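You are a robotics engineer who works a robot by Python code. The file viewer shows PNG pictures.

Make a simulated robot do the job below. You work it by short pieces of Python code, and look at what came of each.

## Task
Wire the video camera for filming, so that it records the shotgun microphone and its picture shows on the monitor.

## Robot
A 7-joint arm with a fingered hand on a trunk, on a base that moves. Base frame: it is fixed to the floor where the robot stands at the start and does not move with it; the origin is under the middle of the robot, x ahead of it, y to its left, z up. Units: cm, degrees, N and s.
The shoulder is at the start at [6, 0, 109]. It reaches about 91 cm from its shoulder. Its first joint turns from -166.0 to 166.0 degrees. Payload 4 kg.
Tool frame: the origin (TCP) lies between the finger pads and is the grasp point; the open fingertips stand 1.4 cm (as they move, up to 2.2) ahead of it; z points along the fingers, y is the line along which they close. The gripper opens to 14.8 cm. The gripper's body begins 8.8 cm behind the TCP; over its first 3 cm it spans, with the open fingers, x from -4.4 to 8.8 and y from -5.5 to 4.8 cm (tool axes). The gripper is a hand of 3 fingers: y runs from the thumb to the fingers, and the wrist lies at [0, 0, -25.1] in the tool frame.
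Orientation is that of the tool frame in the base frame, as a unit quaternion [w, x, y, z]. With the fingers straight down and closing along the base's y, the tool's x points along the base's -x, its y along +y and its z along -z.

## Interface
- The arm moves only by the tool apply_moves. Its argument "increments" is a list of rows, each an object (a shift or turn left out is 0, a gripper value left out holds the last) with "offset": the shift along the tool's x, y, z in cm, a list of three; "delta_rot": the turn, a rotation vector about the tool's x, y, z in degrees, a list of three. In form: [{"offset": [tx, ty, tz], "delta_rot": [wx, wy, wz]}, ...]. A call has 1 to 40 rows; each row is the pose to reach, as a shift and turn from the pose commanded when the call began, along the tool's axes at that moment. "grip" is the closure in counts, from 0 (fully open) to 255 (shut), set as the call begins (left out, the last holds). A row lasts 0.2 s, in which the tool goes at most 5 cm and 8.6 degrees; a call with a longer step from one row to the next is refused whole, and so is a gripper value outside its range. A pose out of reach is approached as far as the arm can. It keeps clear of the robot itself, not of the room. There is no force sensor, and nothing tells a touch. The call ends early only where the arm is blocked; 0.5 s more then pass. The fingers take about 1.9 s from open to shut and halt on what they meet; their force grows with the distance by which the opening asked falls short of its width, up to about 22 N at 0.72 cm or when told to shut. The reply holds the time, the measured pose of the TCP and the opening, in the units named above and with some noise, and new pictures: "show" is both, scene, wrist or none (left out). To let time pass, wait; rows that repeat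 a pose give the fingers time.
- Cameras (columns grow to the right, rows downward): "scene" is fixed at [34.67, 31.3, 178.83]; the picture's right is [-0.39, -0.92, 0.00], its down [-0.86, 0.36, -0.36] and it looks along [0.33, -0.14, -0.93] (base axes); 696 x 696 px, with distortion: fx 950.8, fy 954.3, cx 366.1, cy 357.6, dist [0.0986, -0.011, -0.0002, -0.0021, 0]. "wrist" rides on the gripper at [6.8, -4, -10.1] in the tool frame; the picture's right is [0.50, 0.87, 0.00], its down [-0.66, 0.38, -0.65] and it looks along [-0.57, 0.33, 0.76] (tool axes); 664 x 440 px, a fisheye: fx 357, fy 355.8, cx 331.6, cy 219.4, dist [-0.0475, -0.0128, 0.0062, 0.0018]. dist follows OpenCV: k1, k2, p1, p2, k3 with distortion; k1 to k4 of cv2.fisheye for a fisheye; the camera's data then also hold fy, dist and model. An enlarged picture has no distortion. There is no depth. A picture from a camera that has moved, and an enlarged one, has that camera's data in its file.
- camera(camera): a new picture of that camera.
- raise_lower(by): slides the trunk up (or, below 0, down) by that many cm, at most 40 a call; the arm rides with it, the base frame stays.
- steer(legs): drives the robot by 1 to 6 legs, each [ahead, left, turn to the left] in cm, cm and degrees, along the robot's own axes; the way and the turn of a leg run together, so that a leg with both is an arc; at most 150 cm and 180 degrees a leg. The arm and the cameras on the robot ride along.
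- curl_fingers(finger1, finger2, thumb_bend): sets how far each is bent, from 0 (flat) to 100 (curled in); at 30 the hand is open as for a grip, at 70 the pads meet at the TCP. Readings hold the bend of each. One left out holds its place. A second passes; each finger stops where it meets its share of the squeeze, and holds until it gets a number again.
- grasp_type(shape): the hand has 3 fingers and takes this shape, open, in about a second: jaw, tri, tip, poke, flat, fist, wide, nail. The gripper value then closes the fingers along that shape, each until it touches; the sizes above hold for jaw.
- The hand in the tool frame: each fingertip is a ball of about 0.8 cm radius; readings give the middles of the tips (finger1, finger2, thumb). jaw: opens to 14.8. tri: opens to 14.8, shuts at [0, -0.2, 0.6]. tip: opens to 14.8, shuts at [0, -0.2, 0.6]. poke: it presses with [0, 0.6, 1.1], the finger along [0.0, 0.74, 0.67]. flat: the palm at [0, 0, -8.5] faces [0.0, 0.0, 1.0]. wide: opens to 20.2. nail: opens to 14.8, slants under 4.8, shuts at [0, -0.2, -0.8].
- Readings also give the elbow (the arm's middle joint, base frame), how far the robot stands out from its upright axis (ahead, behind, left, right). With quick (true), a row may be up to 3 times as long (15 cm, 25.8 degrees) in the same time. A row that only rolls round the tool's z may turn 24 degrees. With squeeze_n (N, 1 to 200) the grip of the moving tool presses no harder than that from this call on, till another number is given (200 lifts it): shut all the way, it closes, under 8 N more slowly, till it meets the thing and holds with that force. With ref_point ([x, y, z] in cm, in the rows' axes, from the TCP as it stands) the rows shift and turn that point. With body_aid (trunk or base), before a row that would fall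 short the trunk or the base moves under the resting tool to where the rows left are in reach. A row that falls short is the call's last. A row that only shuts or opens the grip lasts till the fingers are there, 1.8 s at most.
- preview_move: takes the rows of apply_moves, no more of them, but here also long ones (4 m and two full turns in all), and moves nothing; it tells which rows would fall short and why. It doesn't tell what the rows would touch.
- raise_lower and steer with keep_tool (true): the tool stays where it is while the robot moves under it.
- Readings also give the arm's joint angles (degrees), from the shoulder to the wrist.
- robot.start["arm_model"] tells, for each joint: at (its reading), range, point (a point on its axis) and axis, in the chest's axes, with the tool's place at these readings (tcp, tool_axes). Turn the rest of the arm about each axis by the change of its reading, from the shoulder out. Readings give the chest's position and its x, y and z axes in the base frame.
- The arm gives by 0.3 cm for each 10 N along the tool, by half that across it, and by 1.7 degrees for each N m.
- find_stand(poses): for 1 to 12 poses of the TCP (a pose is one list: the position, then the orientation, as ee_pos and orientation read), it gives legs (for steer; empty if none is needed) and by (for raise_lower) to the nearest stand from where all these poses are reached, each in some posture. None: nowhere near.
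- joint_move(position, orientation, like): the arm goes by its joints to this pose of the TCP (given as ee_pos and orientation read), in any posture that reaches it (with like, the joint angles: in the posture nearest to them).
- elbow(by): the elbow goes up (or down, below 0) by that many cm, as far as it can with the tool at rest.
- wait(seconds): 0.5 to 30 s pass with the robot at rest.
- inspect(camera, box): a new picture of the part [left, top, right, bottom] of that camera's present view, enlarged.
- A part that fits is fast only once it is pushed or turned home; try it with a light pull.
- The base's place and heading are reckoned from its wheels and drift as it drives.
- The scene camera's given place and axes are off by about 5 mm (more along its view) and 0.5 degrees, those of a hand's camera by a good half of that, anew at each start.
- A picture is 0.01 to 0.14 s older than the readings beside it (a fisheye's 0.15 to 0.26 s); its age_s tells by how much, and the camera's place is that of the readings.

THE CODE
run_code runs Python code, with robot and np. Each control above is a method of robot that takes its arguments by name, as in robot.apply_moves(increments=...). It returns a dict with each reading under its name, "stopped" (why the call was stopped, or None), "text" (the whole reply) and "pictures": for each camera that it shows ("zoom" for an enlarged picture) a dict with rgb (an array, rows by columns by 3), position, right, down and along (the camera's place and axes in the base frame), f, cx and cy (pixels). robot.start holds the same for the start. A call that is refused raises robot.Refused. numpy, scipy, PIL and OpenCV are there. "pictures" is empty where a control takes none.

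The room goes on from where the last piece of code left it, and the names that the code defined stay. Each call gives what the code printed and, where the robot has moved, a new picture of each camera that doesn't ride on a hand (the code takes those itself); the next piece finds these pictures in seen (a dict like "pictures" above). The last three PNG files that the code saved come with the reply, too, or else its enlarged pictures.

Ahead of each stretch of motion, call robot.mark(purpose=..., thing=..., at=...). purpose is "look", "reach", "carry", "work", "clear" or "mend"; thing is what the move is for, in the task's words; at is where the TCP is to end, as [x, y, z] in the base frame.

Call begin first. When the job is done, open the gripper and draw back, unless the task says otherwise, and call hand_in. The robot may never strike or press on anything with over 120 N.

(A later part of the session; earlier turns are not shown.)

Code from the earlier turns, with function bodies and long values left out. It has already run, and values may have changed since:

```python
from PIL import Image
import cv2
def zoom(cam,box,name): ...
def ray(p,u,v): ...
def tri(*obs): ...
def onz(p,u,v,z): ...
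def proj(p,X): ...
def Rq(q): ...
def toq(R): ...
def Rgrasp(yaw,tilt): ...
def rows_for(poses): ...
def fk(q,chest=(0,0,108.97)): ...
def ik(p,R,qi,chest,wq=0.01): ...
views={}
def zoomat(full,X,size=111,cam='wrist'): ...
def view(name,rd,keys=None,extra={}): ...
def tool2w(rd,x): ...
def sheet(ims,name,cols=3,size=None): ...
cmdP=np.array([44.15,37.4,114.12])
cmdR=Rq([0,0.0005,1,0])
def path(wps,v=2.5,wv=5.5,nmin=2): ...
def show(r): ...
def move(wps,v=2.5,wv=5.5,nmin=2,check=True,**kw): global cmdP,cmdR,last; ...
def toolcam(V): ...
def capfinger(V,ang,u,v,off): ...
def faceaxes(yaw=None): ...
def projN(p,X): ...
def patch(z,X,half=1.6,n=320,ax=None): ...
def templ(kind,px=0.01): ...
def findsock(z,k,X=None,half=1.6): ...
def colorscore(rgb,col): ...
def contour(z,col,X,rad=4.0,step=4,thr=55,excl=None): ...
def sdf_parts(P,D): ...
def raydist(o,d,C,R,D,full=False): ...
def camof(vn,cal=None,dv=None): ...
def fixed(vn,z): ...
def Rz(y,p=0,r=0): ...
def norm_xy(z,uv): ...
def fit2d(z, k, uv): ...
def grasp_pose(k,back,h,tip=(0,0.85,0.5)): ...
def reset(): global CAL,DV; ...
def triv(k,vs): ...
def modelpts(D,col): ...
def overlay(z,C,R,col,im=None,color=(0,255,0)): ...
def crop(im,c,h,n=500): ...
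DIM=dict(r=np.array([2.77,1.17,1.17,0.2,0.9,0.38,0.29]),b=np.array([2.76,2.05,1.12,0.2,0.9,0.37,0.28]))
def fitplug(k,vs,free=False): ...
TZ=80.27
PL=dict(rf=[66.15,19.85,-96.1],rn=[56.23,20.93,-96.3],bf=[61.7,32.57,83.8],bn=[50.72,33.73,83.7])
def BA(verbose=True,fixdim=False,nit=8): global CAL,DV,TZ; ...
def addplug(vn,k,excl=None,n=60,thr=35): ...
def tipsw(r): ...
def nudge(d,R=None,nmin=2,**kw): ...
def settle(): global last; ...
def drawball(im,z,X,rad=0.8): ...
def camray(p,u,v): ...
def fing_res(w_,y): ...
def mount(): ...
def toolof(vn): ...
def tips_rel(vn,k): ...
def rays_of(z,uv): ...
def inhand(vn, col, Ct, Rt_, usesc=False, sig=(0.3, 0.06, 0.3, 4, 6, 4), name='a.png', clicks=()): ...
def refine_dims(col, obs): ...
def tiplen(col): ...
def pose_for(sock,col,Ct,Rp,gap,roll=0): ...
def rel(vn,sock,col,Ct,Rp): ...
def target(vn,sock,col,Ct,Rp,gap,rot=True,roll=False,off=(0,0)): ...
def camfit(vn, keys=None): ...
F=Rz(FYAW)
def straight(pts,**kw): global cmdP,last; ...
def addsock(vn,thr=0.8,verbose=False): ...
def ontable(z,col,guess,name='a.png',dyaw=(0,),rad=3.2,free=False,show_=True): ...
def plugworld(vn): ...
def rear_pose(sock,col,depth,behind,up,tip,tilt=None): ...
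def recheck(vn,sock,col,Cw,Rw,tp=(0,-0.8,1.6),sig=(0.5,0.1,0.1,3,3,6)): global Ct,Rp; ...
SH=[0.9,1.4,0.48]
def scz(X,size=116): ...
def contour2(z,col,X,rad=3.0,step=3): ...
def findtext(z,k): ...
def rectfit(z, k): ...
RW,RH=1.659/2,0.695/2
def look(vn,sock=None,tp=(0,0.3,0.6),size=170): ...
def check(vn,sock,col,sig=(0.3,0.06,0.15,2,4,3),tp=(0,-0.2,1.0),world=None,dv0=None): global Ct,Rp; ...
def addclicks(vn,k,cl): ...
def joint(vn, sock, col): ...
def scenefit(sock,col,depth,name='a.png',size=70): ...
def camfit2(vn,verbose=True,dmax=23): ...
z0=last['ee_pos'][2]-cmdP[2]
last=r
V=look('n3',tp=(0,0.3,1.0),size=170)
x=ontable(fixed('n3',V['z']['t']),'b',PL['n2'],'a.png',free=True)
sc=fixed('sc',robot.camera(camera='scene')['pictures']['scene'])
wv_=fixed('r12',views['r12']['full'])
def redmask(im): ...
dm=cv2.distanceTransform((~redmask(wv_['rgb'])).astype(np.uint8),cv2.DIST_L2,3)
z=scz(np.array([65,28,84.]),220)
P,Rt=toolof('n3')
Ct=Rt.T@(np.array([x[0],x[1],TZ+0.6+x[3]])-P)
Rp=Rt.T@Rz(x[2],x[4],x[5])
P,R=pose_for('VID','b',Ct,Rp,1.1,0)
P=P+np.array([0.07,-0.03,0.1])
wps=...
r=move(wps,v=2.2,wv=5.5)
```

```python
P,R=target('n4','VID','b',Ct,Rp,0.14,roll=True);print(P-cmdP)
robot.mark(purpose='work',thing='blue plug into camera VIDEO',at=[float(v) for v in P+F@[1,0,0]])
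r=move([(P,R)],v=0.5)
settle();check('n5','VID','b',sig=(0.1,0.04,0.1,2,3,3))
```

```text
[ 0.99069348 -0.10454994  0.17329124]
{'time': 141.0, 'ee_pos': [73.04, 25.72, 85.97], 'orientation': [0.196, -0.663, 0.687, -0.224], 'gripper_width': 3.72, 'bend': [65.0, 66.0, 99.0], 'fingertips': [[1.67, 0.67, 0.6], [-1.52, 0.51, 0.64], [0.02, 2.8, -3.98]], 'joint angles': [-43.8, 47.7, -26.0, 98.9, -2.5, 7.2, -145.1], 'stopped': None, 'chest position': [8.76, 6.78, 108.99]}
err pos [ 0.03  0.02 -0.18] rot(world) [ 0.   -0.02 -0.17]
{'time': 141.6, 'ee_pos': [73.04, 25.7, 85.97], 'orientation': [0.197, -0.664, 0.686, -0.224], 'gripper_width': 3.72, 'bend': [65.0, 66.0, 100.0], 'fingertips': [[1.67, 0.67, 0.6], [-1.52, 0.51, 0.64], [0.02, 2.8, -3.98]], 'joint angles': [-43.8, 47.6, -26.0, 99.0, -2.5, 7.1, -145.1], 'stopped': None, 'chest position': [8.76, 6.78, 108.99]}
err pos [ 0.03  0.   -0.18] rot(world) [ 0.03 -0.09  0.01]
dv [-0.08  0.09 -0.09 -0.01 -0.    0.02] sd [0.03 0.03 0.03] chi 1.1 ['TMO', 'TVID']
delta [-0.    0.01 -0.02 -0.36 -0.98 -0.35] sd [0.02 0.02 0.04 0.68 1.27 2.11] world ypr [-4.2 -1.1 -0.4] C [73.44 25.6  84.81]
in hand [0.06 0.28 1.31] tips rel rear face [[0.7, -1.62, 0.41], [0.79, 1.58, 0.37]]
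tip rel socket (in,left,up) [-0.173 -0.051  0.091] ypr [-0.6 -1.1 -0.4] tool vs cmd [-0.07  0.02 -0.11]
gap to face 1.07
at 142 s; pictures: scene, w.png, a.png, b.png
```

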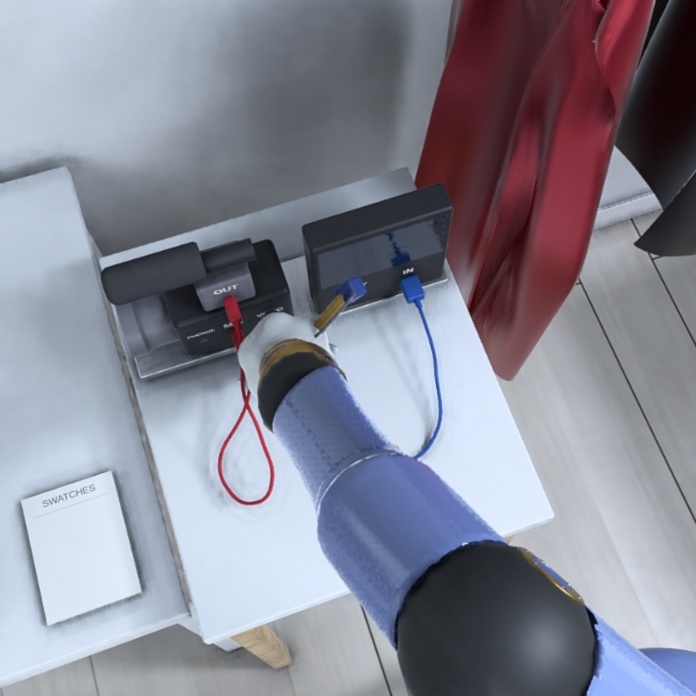

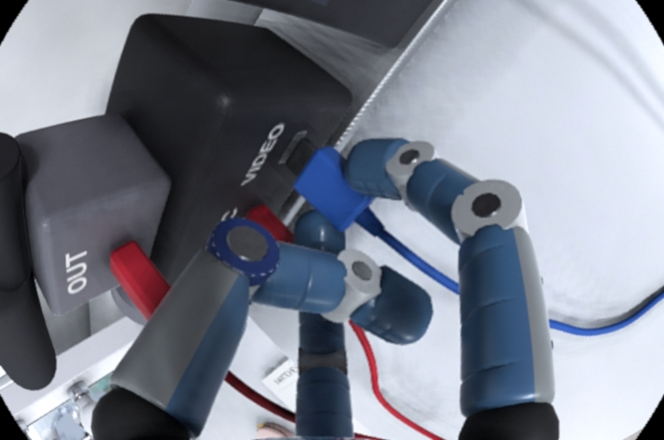

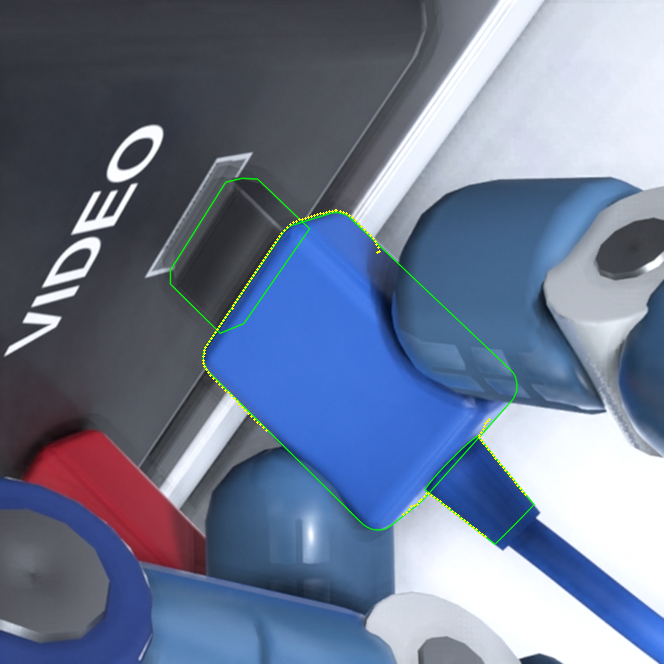

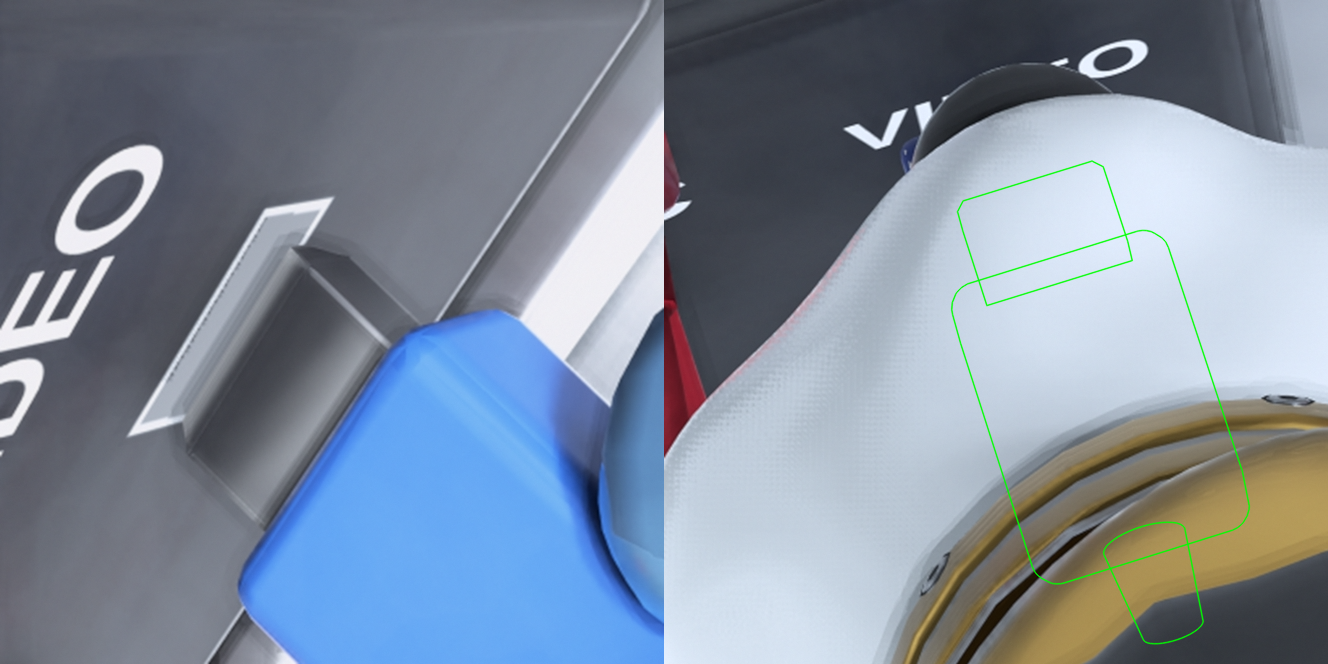

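```python
print(cmdP, cmdR.as_quat())
```

```text
[73.00839127 25.69794965 86.1496256 ] [-0.66398189  0.6860228  -0.22361803  0.19620332]
at 142 s; pictures: none, as the robot has not moved
```

```python
e,a=check('n5b','VID','b',sig=(0.3,0.06,0.15,2,3,3),dv0='n5')
print(last['bend'] if 'bend' in last else last.keys())
Image.fromarray(views['n5b']['full']['rgb']).save('c.png')
```

```text
dv [-0.08  0.1  -0.1  -0.02 -0.01  0.03] sd [0.03 0.03 0.03] chi 1.3 ['TMO', 'TVID']
delta [ 0.    0.01 -0.01 -0.13 -0.32 -0.27] sd [0.02 0.03 0.05 0.69 1.27 2.17] world ypr [-4.4 -1.5 -0.7] C [73.45 25.62 84.79]
in hand [0.05 0.28 1.32] tips rel rear face [[0.69, -1.62, 0.42], [0.78, 1.57, 0.38]]
tip rel socket (in,left,up) [-0.167 -0.037  0.085] ypr [-0.8 -1.5 -0.7] tool vs cmd [-0.07  0.03 -0.11]
gap to face 1.07
[65.0, 66.0, 100.0]
at 142 s; pictures: a.png, b.png, c.png
```

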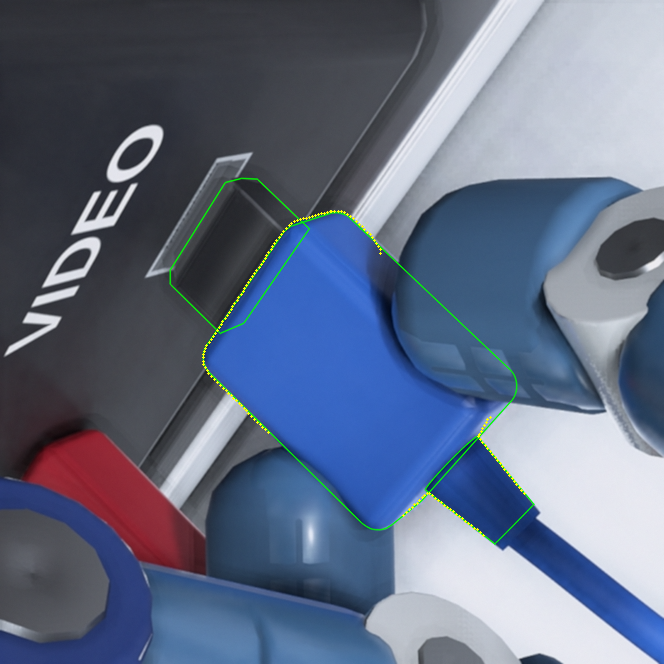

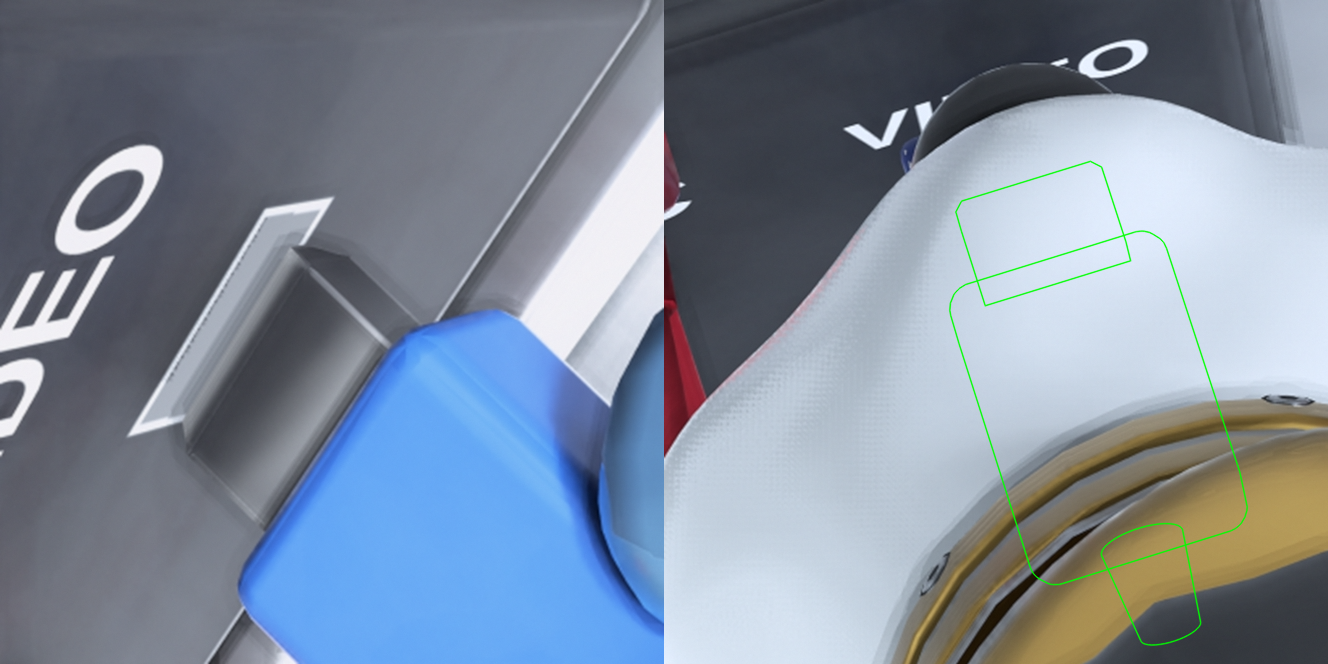

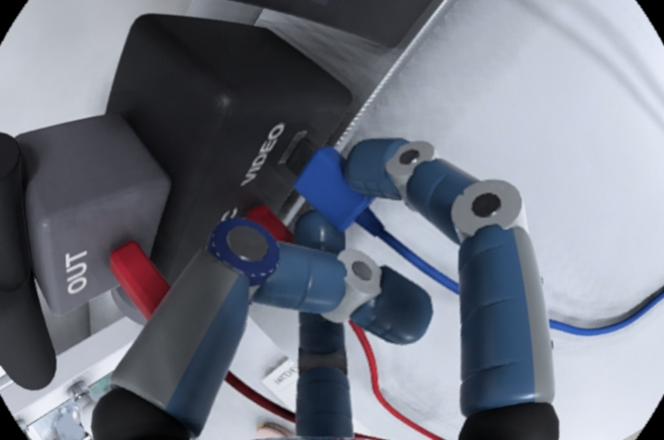

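```python
addclicks('n5b','VID',[(1,-1,263,209),(1,1,333,197),(-1,-1,128,436)]); camfit2('n5b'); e,a=rel('n5b','VID','b',Ct,Rp)
print(RW,RH,SH,DIM['b'])
```

```text
dv [-0.08  0.1  -0.1   0.03 -0.02 -0.01] sd [0.02 0.02 0.02] chi 6.1 ['TMO', 'TVID']
tip rel socket (in,left,up) [-0.164 -0.034  0.087] ypr [-0.8 -1.5 -0.7] tool vs cmd [-0.07  0.04 -0.11]
0.8295 0.3475 [0.9, 1.4, 0.48] [2.77697217 2.07024378 1.20270684 0.24506551 0.9        0.3866878  0.28539491]
at 142 s; pictures: none, as the robot has not moved
```

```python
robot.mark(purpose='work',thing='blue plug into the camera VIDEO socket',at=list((cmdP+F@np.array([1.2,0.04,-0.08])).round(2)))
straight([(x,0.04,-0.08) for x in (0.05,0.2,0.4,0.6,0.8,1.0,1.2)])
settle()
e,a=check('n6','VID','b',sig=(0.5,0.06,0.15,2,3,3),dv0='n5b')
```

```text
{'time': 143.4, 'ee_pos': [73.77, 25.71, 85.97], 'orientation': [0.194, -0.664, 0.686, -0.224], 'gripper_width': 3.62, 'bend': [64.0, 65.0, 100.0], 'fingertips': [[1.74, 0.99, 0.55], [-1.48, 0.86, 0.57], [0.02, 2.8, -3.98]], 'joint angles': [-42.1, 48.5, -24.9, 96.6, -2.9, 8.4, -145.5], 'stopped': None, 'chest position': [8.75, 6.84, 108.99]}
err pos [-0.44  0.05 -0.1 ] rot(world) [-0.2   0.14 -0.06]
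{'time': 143.9, 'ee_pos': [73.79, 25.7, 85.97], 'orientation': [0.194, -0.664, 0.686, -0.224], 'gripper_width': 3.64, 'bend': [64.0, 65.0, 100.0], 'fingertips': [[1.74, 0.99, 0.55], [-1.48, 0.86, 0.57], [0.02, 2.8, -3.98]], 'joint angles': [-42.1, 48.5, -24.8, 96.6, -2.9, 8.4, -145.5], 'stopped': None, 'chest position': [8.75, 6.84, 108.99]}
err pos [-0.42  0.04 -0.1 ] rot(world) [-0.2   0.14 -0.06]
dv [ 0.03  0.08 -0.04 -0.02 -0.03  0.02] sd [0.03 0.03 0.03] chi 0.7 ['TMO', 'TVID']
delta [-0.34 -0.02 -0.14  0.17 -2.48  0.1 ] sd [0.01 0.03 0.05 0.63 1.17 2.33] world ypr [-4.2 -3.7 -0.6] C [73.99 25.62 84.6 ]
in hand [0.06 0.65 1.25] tips rel rear face [[0.75, -1.69, 0.43], [0.8, 1.54, 0.39]]
tip rel socket (in,left,up) [ 0.365  0.003 -0.022] ypr [-0.6 -3.7 -0.6] tool vs cmd [-0.39  0.06 -0.08]
gap to face 0.53
at 144 s; pictures: scene, w.png, a.png, b.png
```

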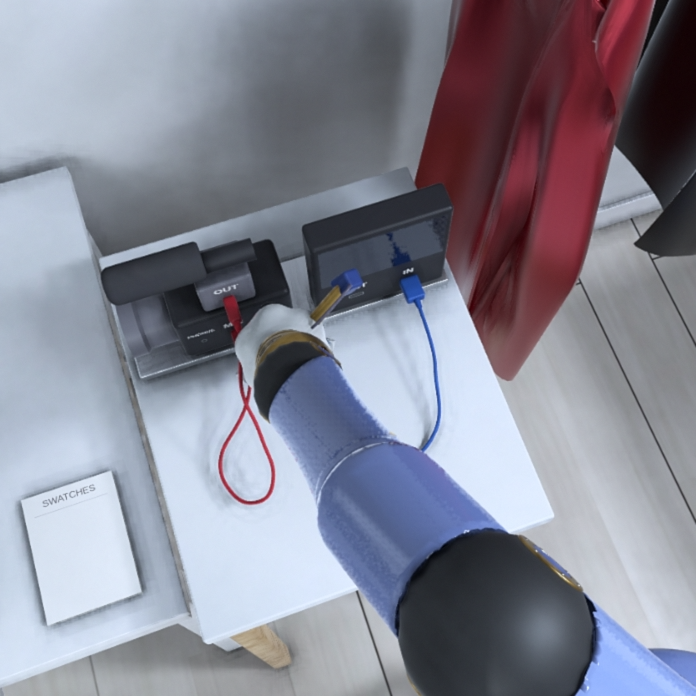

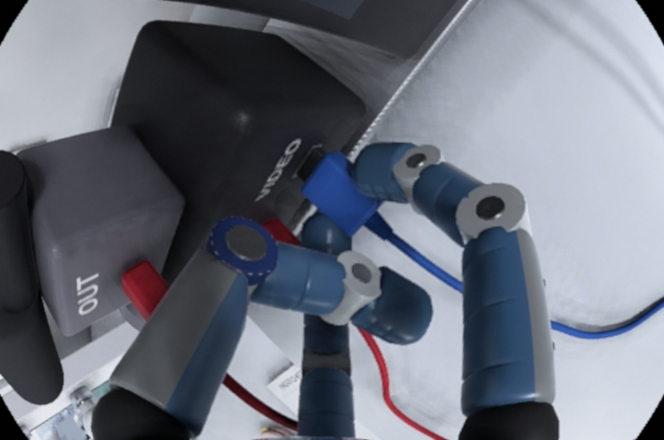

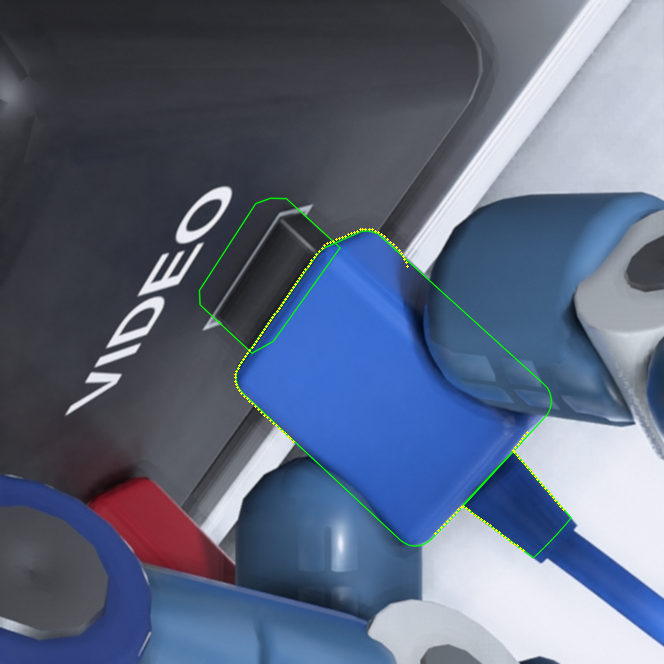

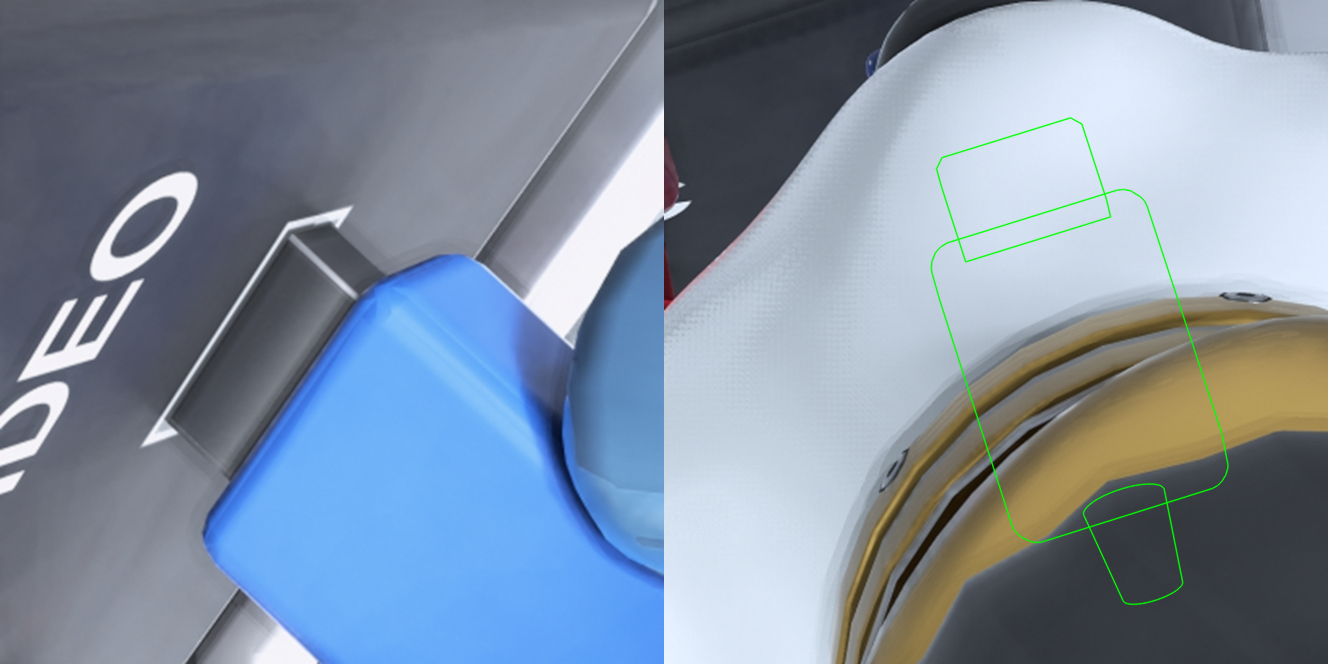

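```python
r=robot.curl_fingers(finger1=100,finger2=100);last=r;show(r)
straight([(0.15,0,0.04),(0.3,0,0.07),(0.45,0,0.08)])
settle()
e,a=check('n7','VID','b',sig=(0.5,0.06,0.15,2,3,3),dv0='n6')
```

```text
{'time': 144.8, 'ee_pos': [73.97, 25.74, 86.03], 'orientation': [0.194, -0.664, 0.686, -0.224], 'gripper_width': 3.73, 'bend': [65.0, 67.0, 100.0], 'fingertips': [[1.63, 0.64, 0.56], [-1.26, 0.59, 0.56], [0.02, 2.8, -3.98]], 'joint angles': [-42.0, 48.6, -24.8, 96.4, -2.9, 8.4, -145.5], 'stopped': None, 'chest position': [8.79, 6.84, 108.99]}
err pos [-0.24  0.08 -0.04] rot(world) [-0.2   0.14 -0.06]
{'time': 145.7, 'ee_pos': [74.15, 25.72, 86.05], 'orientation': [0.194, -0.664, 0.687, -0.223], 'gripper_width': 3.67, 'bend': [64.0, 67.0, 100.0], 'fingertips': [[1.64, 0.82, 0.71], [-1.24, 0.65, 0.51], [0.02, 2.8, -3.98]], 'joint angles': [-41.5, 48.7, -24.4, 95.7, -3.1, 8.9, -145.6], 'stopped': None, 'chest position': [8.74, 6.85, 108.99]}
err pos [-0.51  0.09 -0.1 ] rot(world) [-0.09  0.24 -0.12]
{'time': 146.2, 'ee_pos': [74.18, 25.72, 86.04], 'orientation': [0.194, -0.664, 0.687, -0.223], 'gripper_width': 3.69, 'bend': [64.0, 67.0, 100.0], 'fingertips': [[1.64, 0.82, 0.71], [-1.24, 0.65, 0.51], [0.02, 2.8, -3.98]], 'joint angles': [-41.4, 48.7, -24.4, 95.7, -3.1, 8.9, -145.7], 'stopped': None, 'chest position': [8.75, 6.85, 108.99]}
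err pos [-0.48  0.09 -0.11] rot(world) [-0.09  0.24 -0.12]
dv [-0.04  0.1   0.05  0.01 -0.01  0.02] sd [0.03 0.03 0.03] chi 0.6 ['TMO', 'TVID']
delta [-0.31  0.03 -0.    0.37  2.01 -0.78] sd [0.01 0.03 0.04 0.64 1.18 2.35] world ypr [-3.8 -1.7 -1.5] C [74.08 25.61 84.67]
in hand [0.02 0.91 1.09] tips rel rear face [[1.28, -1.61, 0.42], [1.25, 1.27, 0.59]]
tip rel socket (in,left,up) [ 0.459  0.01  -0.026] ypr [-0.2 -1.7 -1.5] tool vs cmd [-0.44  0.03 -0.07]
gap to face 0.44
at 146 s; pictures: scene, w.png, a.png, b.png
```

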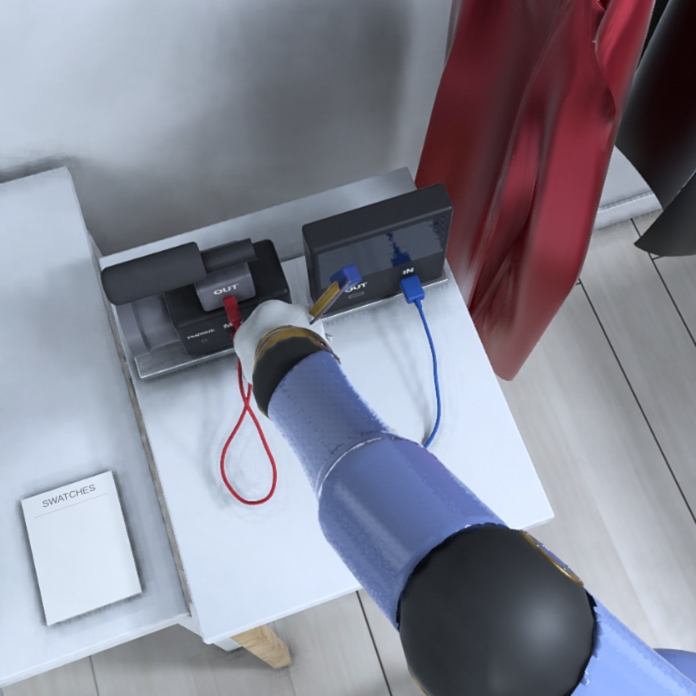

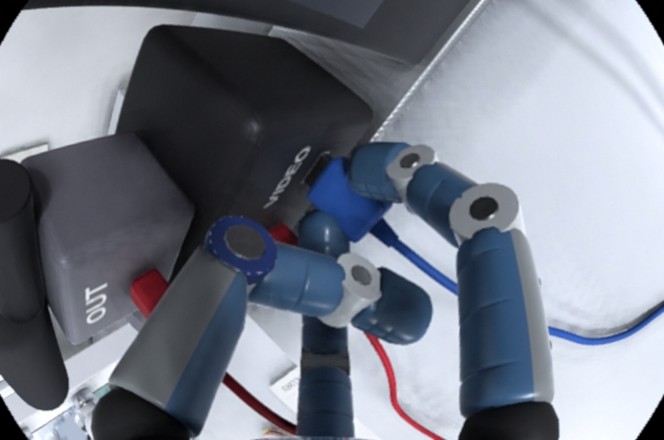

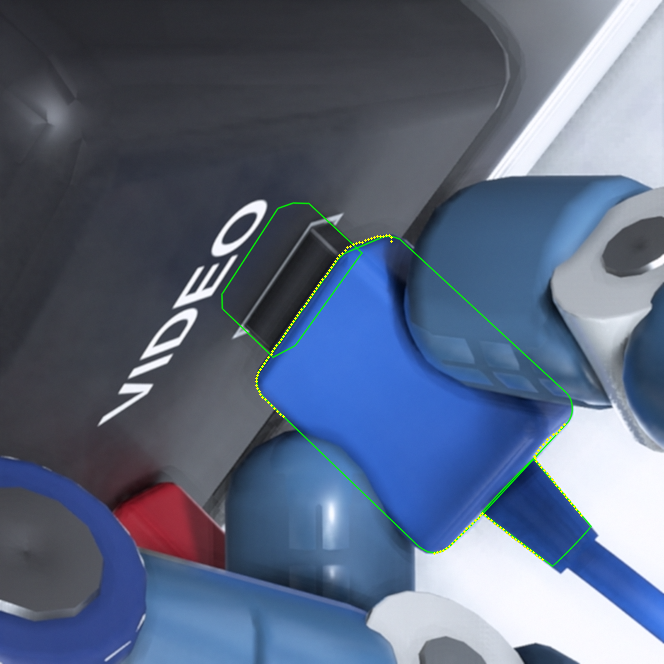

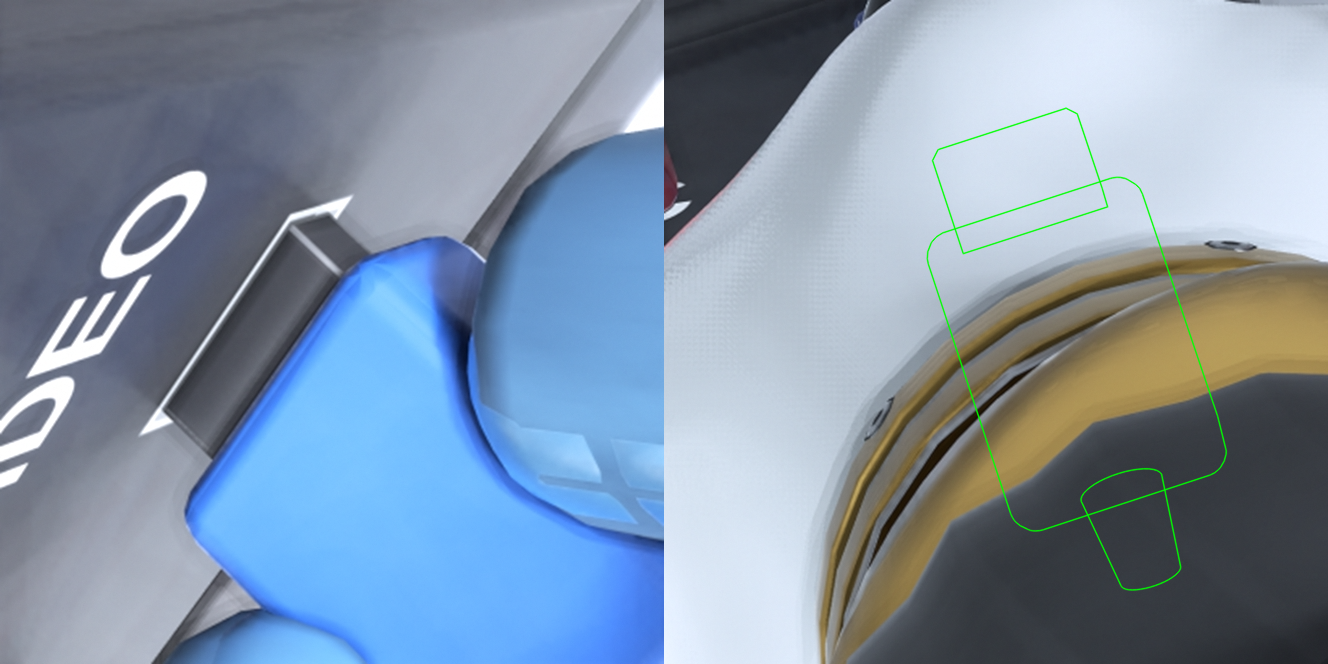

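```python
Wp=plugworld('n7');dep=e[0]
P,R=rear_pose('VID','b',dep,1.0,0.1,(0,0.57,0.58),37)
print(P.round(2),cmdP.round(2),(R*cmdR.inv()).as_rotvec(degrees=True).round(2))
robot.mark(purpose='work',thing='press the blue plug home in the camera VIDEO socket from behind',at=list((P+F@np.array([1.35,0,0])).round(2)))
r=robot.curl_fingers(finger1=61,finger2=61);last=r;show(r)
move([(P+[0.1,-0.02,0.1],R)],v=0.9)
settle()
e2,a2=check('n8','VID','b',sig=(0.3,0.1,0.15,3,4,3),tp=(0,-0.8,1.6),world=Wp,dv0='n7')
```

```text
[71.8  25.73 85.67] [74.66 25.63 86.15] [ 1.46 -2.5  -1.2 ]
{'time': 147.5, 'ee_pos': [74.5, 25.53, 86.22], 'orientation': [0.196, -0.664, 0.686, -0.222], 'gripper_width': 3.77, 'bend': [61.0, 62.0, 99.0], 'fingertips': [[2.11, 1.1, 0.71], [-2.05, 1.0, 0.5], [0.02, 2.8, -3.98]], 'joint angles': [-40.8, 48.6, -24.0, 95.6, -3.2, 8.7, -146.1], 'stopped': None, 'chest position': [8.78, 6.79, 108.99]}
err pos [-0.16 -0.1   0.07] rot(world) [0.11 0.14 0.03]
{'time': 148.9, 'ee_pos': [71.93, 25.77, 85.67], 'orientation': [0.216, -0.65, 0.692, -0.23], 'gripper_width': 3.67, 'bend': [61.0, 61.0, 100.0], 'fingertips': [[2.07, 1.19, 0.69], [-2.2, 1.24, 0.6], [0.02, 2.8, -3.98]], 'joint angles': [-47.1, 47.6, -28.6, 103.3, -1.9, 1.8, -141.7], 'stopped': None, 'chest position': [8.77, 6.83, 109.03]}
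err pos [ 0.03  0.06 -0.1 ] rot(world) [0.01 0.23 0.01]
{'time': 149.5, 'ee_pos': [71.93, 25.75, 85.67], 'orientation': [0.216, -0.65, 0.692, -0.23], 'gripper_width': 3.68, 'bend': [61.0, 61.0, 99.0], 'fingertips': [[2.07, 1.19, 0.69], [-2.2, 1.24, 0.6], [0.02, 2.8, -3.98]], 'joint angles': [-47.1, 47.6, -28.7, 103.2, -1.9, 1.9, -141.7], 'stopped': None, 'chest position': [8.76, 6.83, 109.03]}
err pos [ 0.03  0.04 -0.1 ] rot(world) [0.01 0.23 0.01]
dv [-0.14  0.09 -0.07 -0.02  0.    0.02] sd [0.03 0.03 0.03] chi 1.7 ['TMO', 'TMIC', 'TVID']
delta [-0.01 -0.11  0.09  1.9   1.9   2.06] sd [0.01 0.02 0.03 0.66 1.05 1.32] world ypr [-2.   0.3  0.5] C [74.05 25.51 84.76]
in hand [ 0.11 -1.21  2.07] tips rel rear face [[-1.37, -1.96, -0.33], [-1.45, 2.31, -0.3]]
tip rel socket (in,left,up) [ 0.443 -0.021 -0.016] ypr [1.6 0.3 0.5] tool vs cmd [-0.04  0.04 -0.08]
gap to face 0.46
at 150 s; pictures: scene, w.png, a.png, b.png
```

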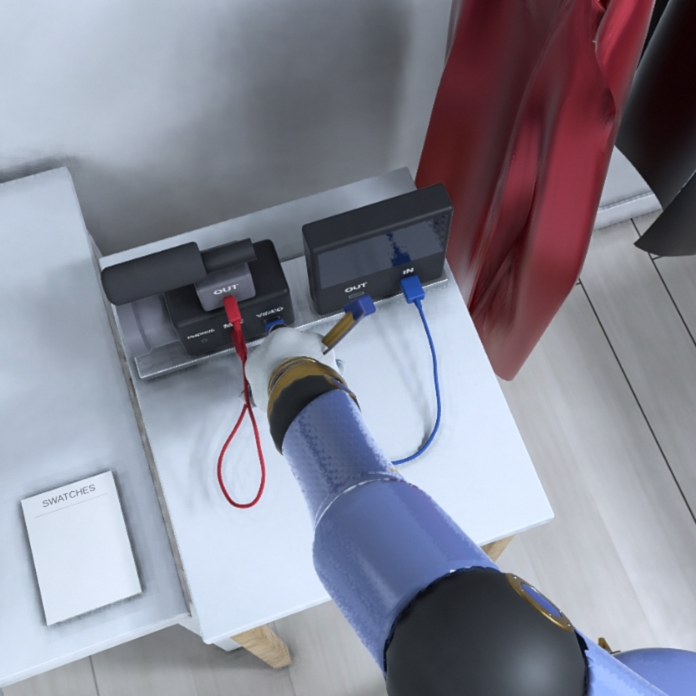

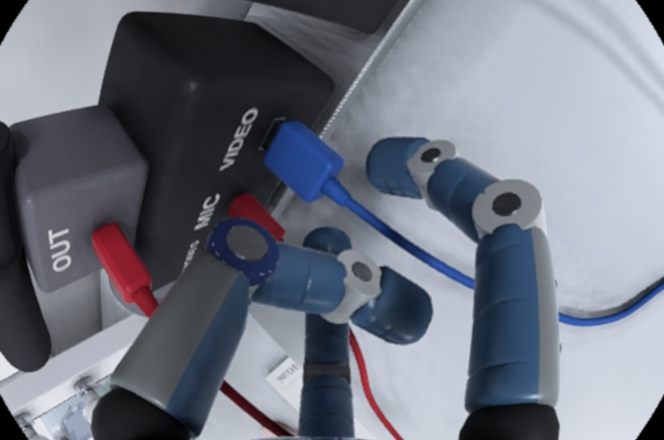

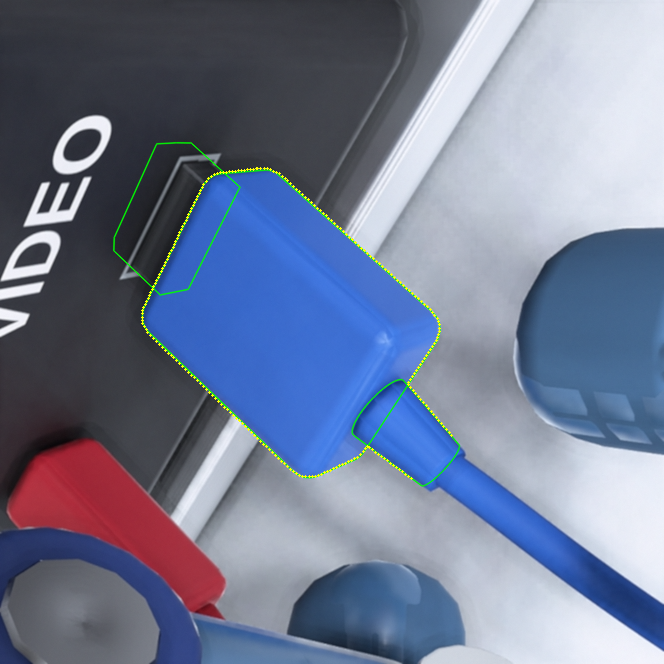

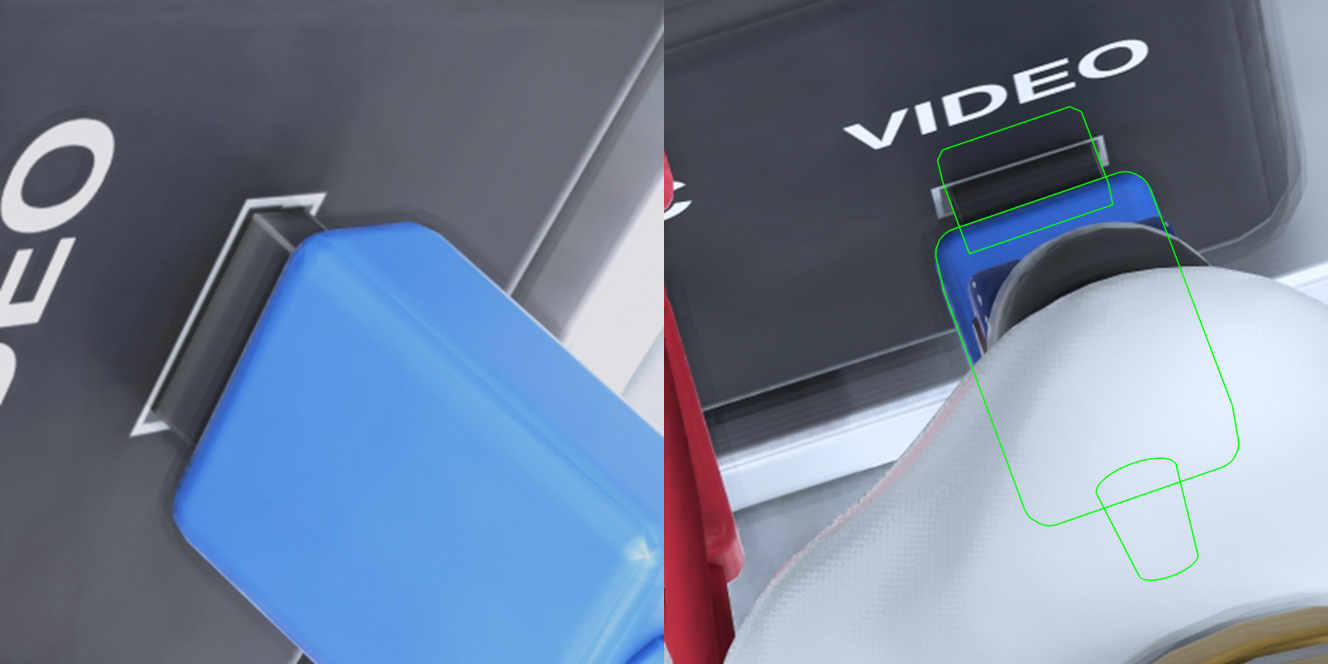

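```python
Wp=plugworld('n8')
straight([(0.0,-0.11,0.03)])
r=robot.curl_fingers(finger1=68,finger2=68);last=r;show(r)
e2,a2=check('n9','VID','b',sig=(0.3,0.1,0.15,3,4,3),tp=(0,-0.8,1.6),world=Wp,dv0='n8')
```

```text
{'time': 150.2, 'ee_pos': [71.91, 25.59, 85.73], 'orientation': [0.216, -0.65, 0.692, -0.23], 'gripper_width': 3.68, 'bend': [61.0, 61.0, 100.0], 'fingertips': [[2.07, 1.19, 0.69], [-2.2, 1.24, 0.6], [0.02, 2.8, -3.98]], 'joint angles': [-47.0, 47.4, -28.6, 103.5, -2.0, 1.7, -141.8], 'stopped': None, 'chest position': [8.76, 6.83, 109.03]}
err pos [ 0.02 -0.01 -0.07] rot(world) [0.01 0.23 0.01]
{'time': 151.4, 'ee_pos': [71.92, 25.61, 85.7], 'orientation': [0.216, -0.65, 0.692, -0.23], 'gripper_width': 3.65, 'bend': [68.0, 68.0, 100.0], 'fingertips': [[1.09, 0.62, 0.56], [-1.09, 0.64, 0.6], [0.02, 2.8, -3.98]], 'joint angles': [-47.0, 47.5, -28.6, 103.5, -2.0, 1.7, -141.8], 'stopped': None, 'chest position': [8.76, 6.83, 109.03]}
err pos [ 0.03  0.01 -0.1 ] rot(world) [0.01 0.23 0.01]
dv [ 0.02  0.01  0.01 -0.03 -0.04  0.  ] sd [0.03 0.03 0.03] chi 0.5 ['TMO', 'TMIC', 'TVID']
delta [-0.    0.01  0.01 -0.06  0.45  0.55] sd [0.02 0.02 0.03 0.82 1.33 1.36] world ypr [-2.1  0.7  1. ] C [74.05 25.52 84.77]
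in hand [-0.03 -1.24  2.1 ] tips rel rear face [[-1.02, -1.12, 0.12], [-1.01, 1.06, 0.07]]
tip rel socket (in,left,up) [ 0.439 -0.014 -0.028] ypr [1.5 0.7 1. ] tool vs cmd [-0.08  0.03 -0.1 ]
gap to face 0.46
at 151 s; pictures: scene, w.png, a.png, b.png
```

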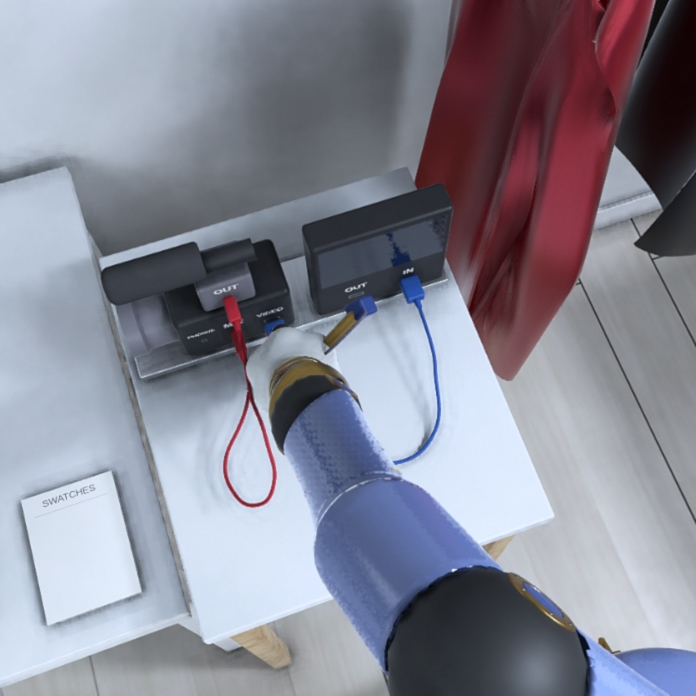

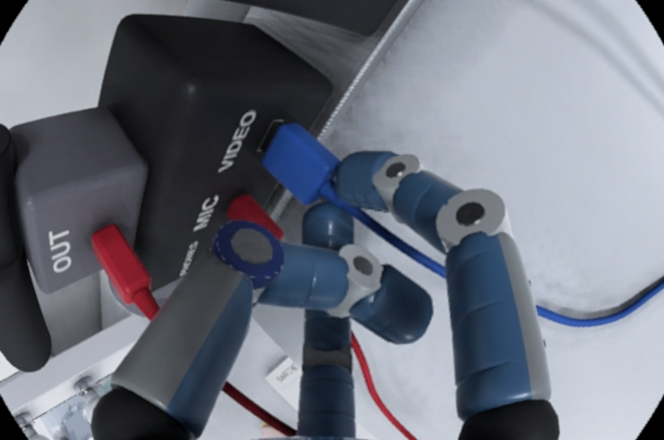

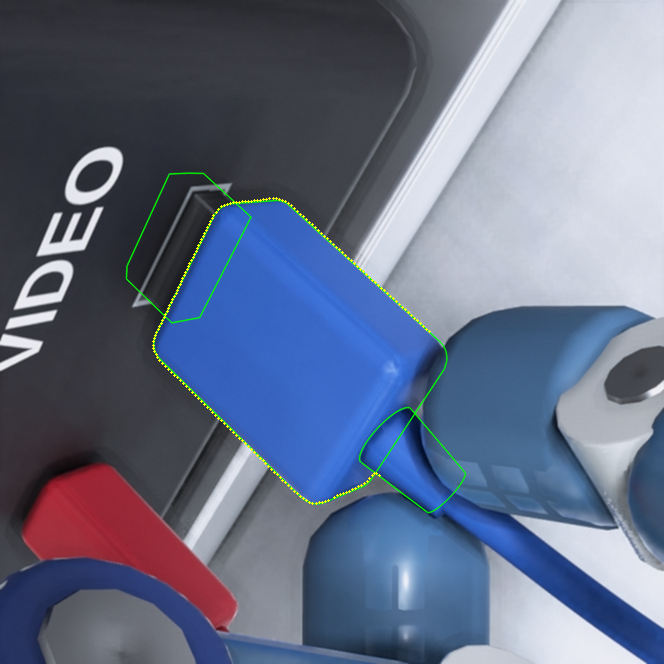

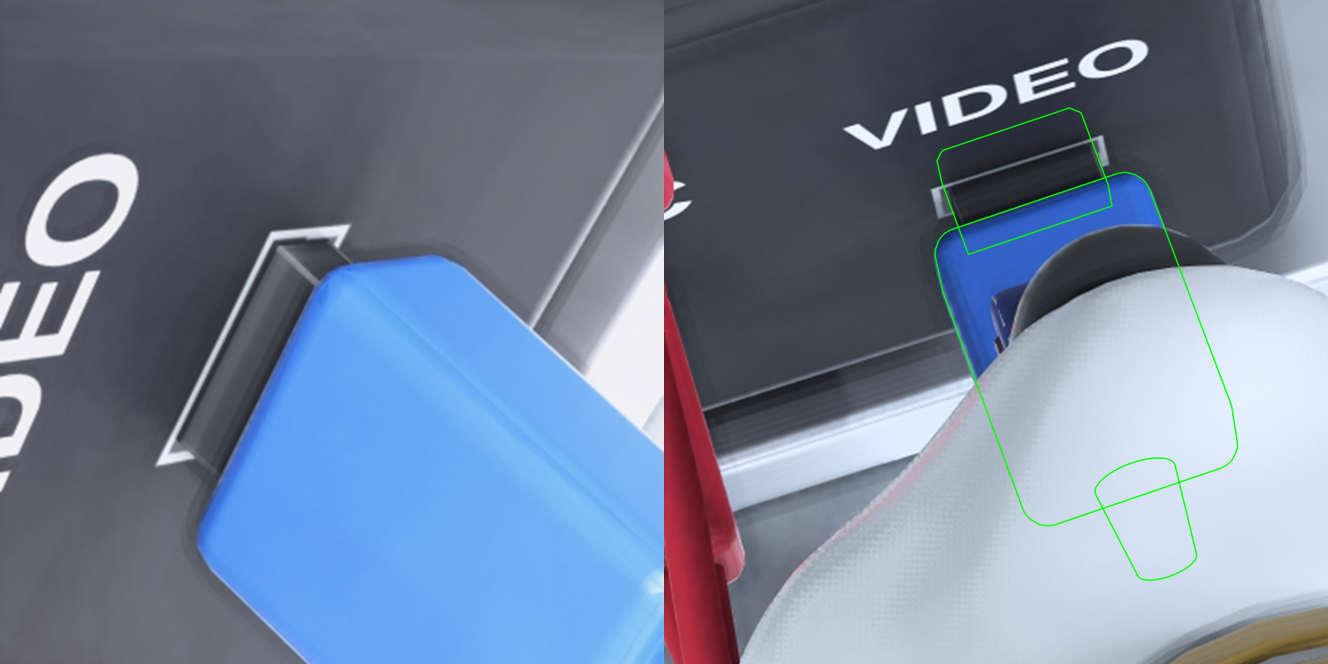

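```python
Wp=plugworld('n9')
straight([(x,-0.02*x,0.0) for x in (0.25,0.5,0.75,0.95,1.15,1.35)])
settle()
Wq=(Wp[0]+F@np.array([0.4,0,0]),Wp[1])
e3,a3=check('n10','VID','b',sig=(0.4,0.1,0.15,3,4,3),tp=(0,-0.8,1.6),world=Wq,dv0='n9')
```

```text
{'time': 153.1, 'ee_pos': [72.71, 25.72, 85.76], 'orientation': [0.214, -0.65, 0.693, -0.228], 'gripper_width': 3.66, 'bend': [67.0, 67.0, 100.0], 'fingertips': [[1.15, 0.88, 0.73], [-1.09, 0.85, 0.62], [0.07, 2.77, -3.96]], 'joint angles': [-44.9, 48.0, -27.1, 101.0, -2.7, 3.3, -142.2], 'stopped': None, 'chest position': [8.56, 6.82, 109.07]}
err pos [-0.52  0.23 -0.04] rot(world) [ 0.05  0.56 -0.06]
{'time': 153.7, 'ee_pos': [72.6, 25.77, 85.6], 'orientation': [0.213, -0.65, 0.693, -0.228], 'gripper_width': 3.83, 'bend': [67.0, 67.0, 100.0], 'fingertips': [[1.25, 0.72, 0.64], [-1.07, 0.71, 0.68], [0.03, 2.73, -4.18]], 'joint angles': [-44.8, 48.0, -27.0, 101.0, -2.7, 3.3, -142.2], 'stopped': None, 'chest position': [8.57, 6.84, 109.06]}
err pos [-0.63  0.28 -0.2 ] rot(world) [-0.03  0.64 -0.09]
dv [ 0.08 -0.03  0.07 -0.01 -0.02 -0.  ] sd [0.03 0.03 0.03] chi 0.6 ['TMO', 'TVID']
delta [ 0.   -0.    0.01 -0.71 -1.58 -0.33] sd [0.03 0.03 0.05 0.93 1.55 1.76] world ypr [-2.8 -0.9  0.7] C [74.45 25.49 84.78]
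in hand [ 0.06 -0.79  1.81] tips rel rear face [[-0.52, -1.19, 0.05], [-0.49, 1.13, 0.02]]
tip rel socket (in,left,up) [ 0.843 -0.045  0.045] ypr [ 0.8 -0.9  0.7] tool vs cmd [-0.48  0.17 -0.04]
gap to face 0.06
at 154 s; pictures: scene, w.png, a.png, b.png
```

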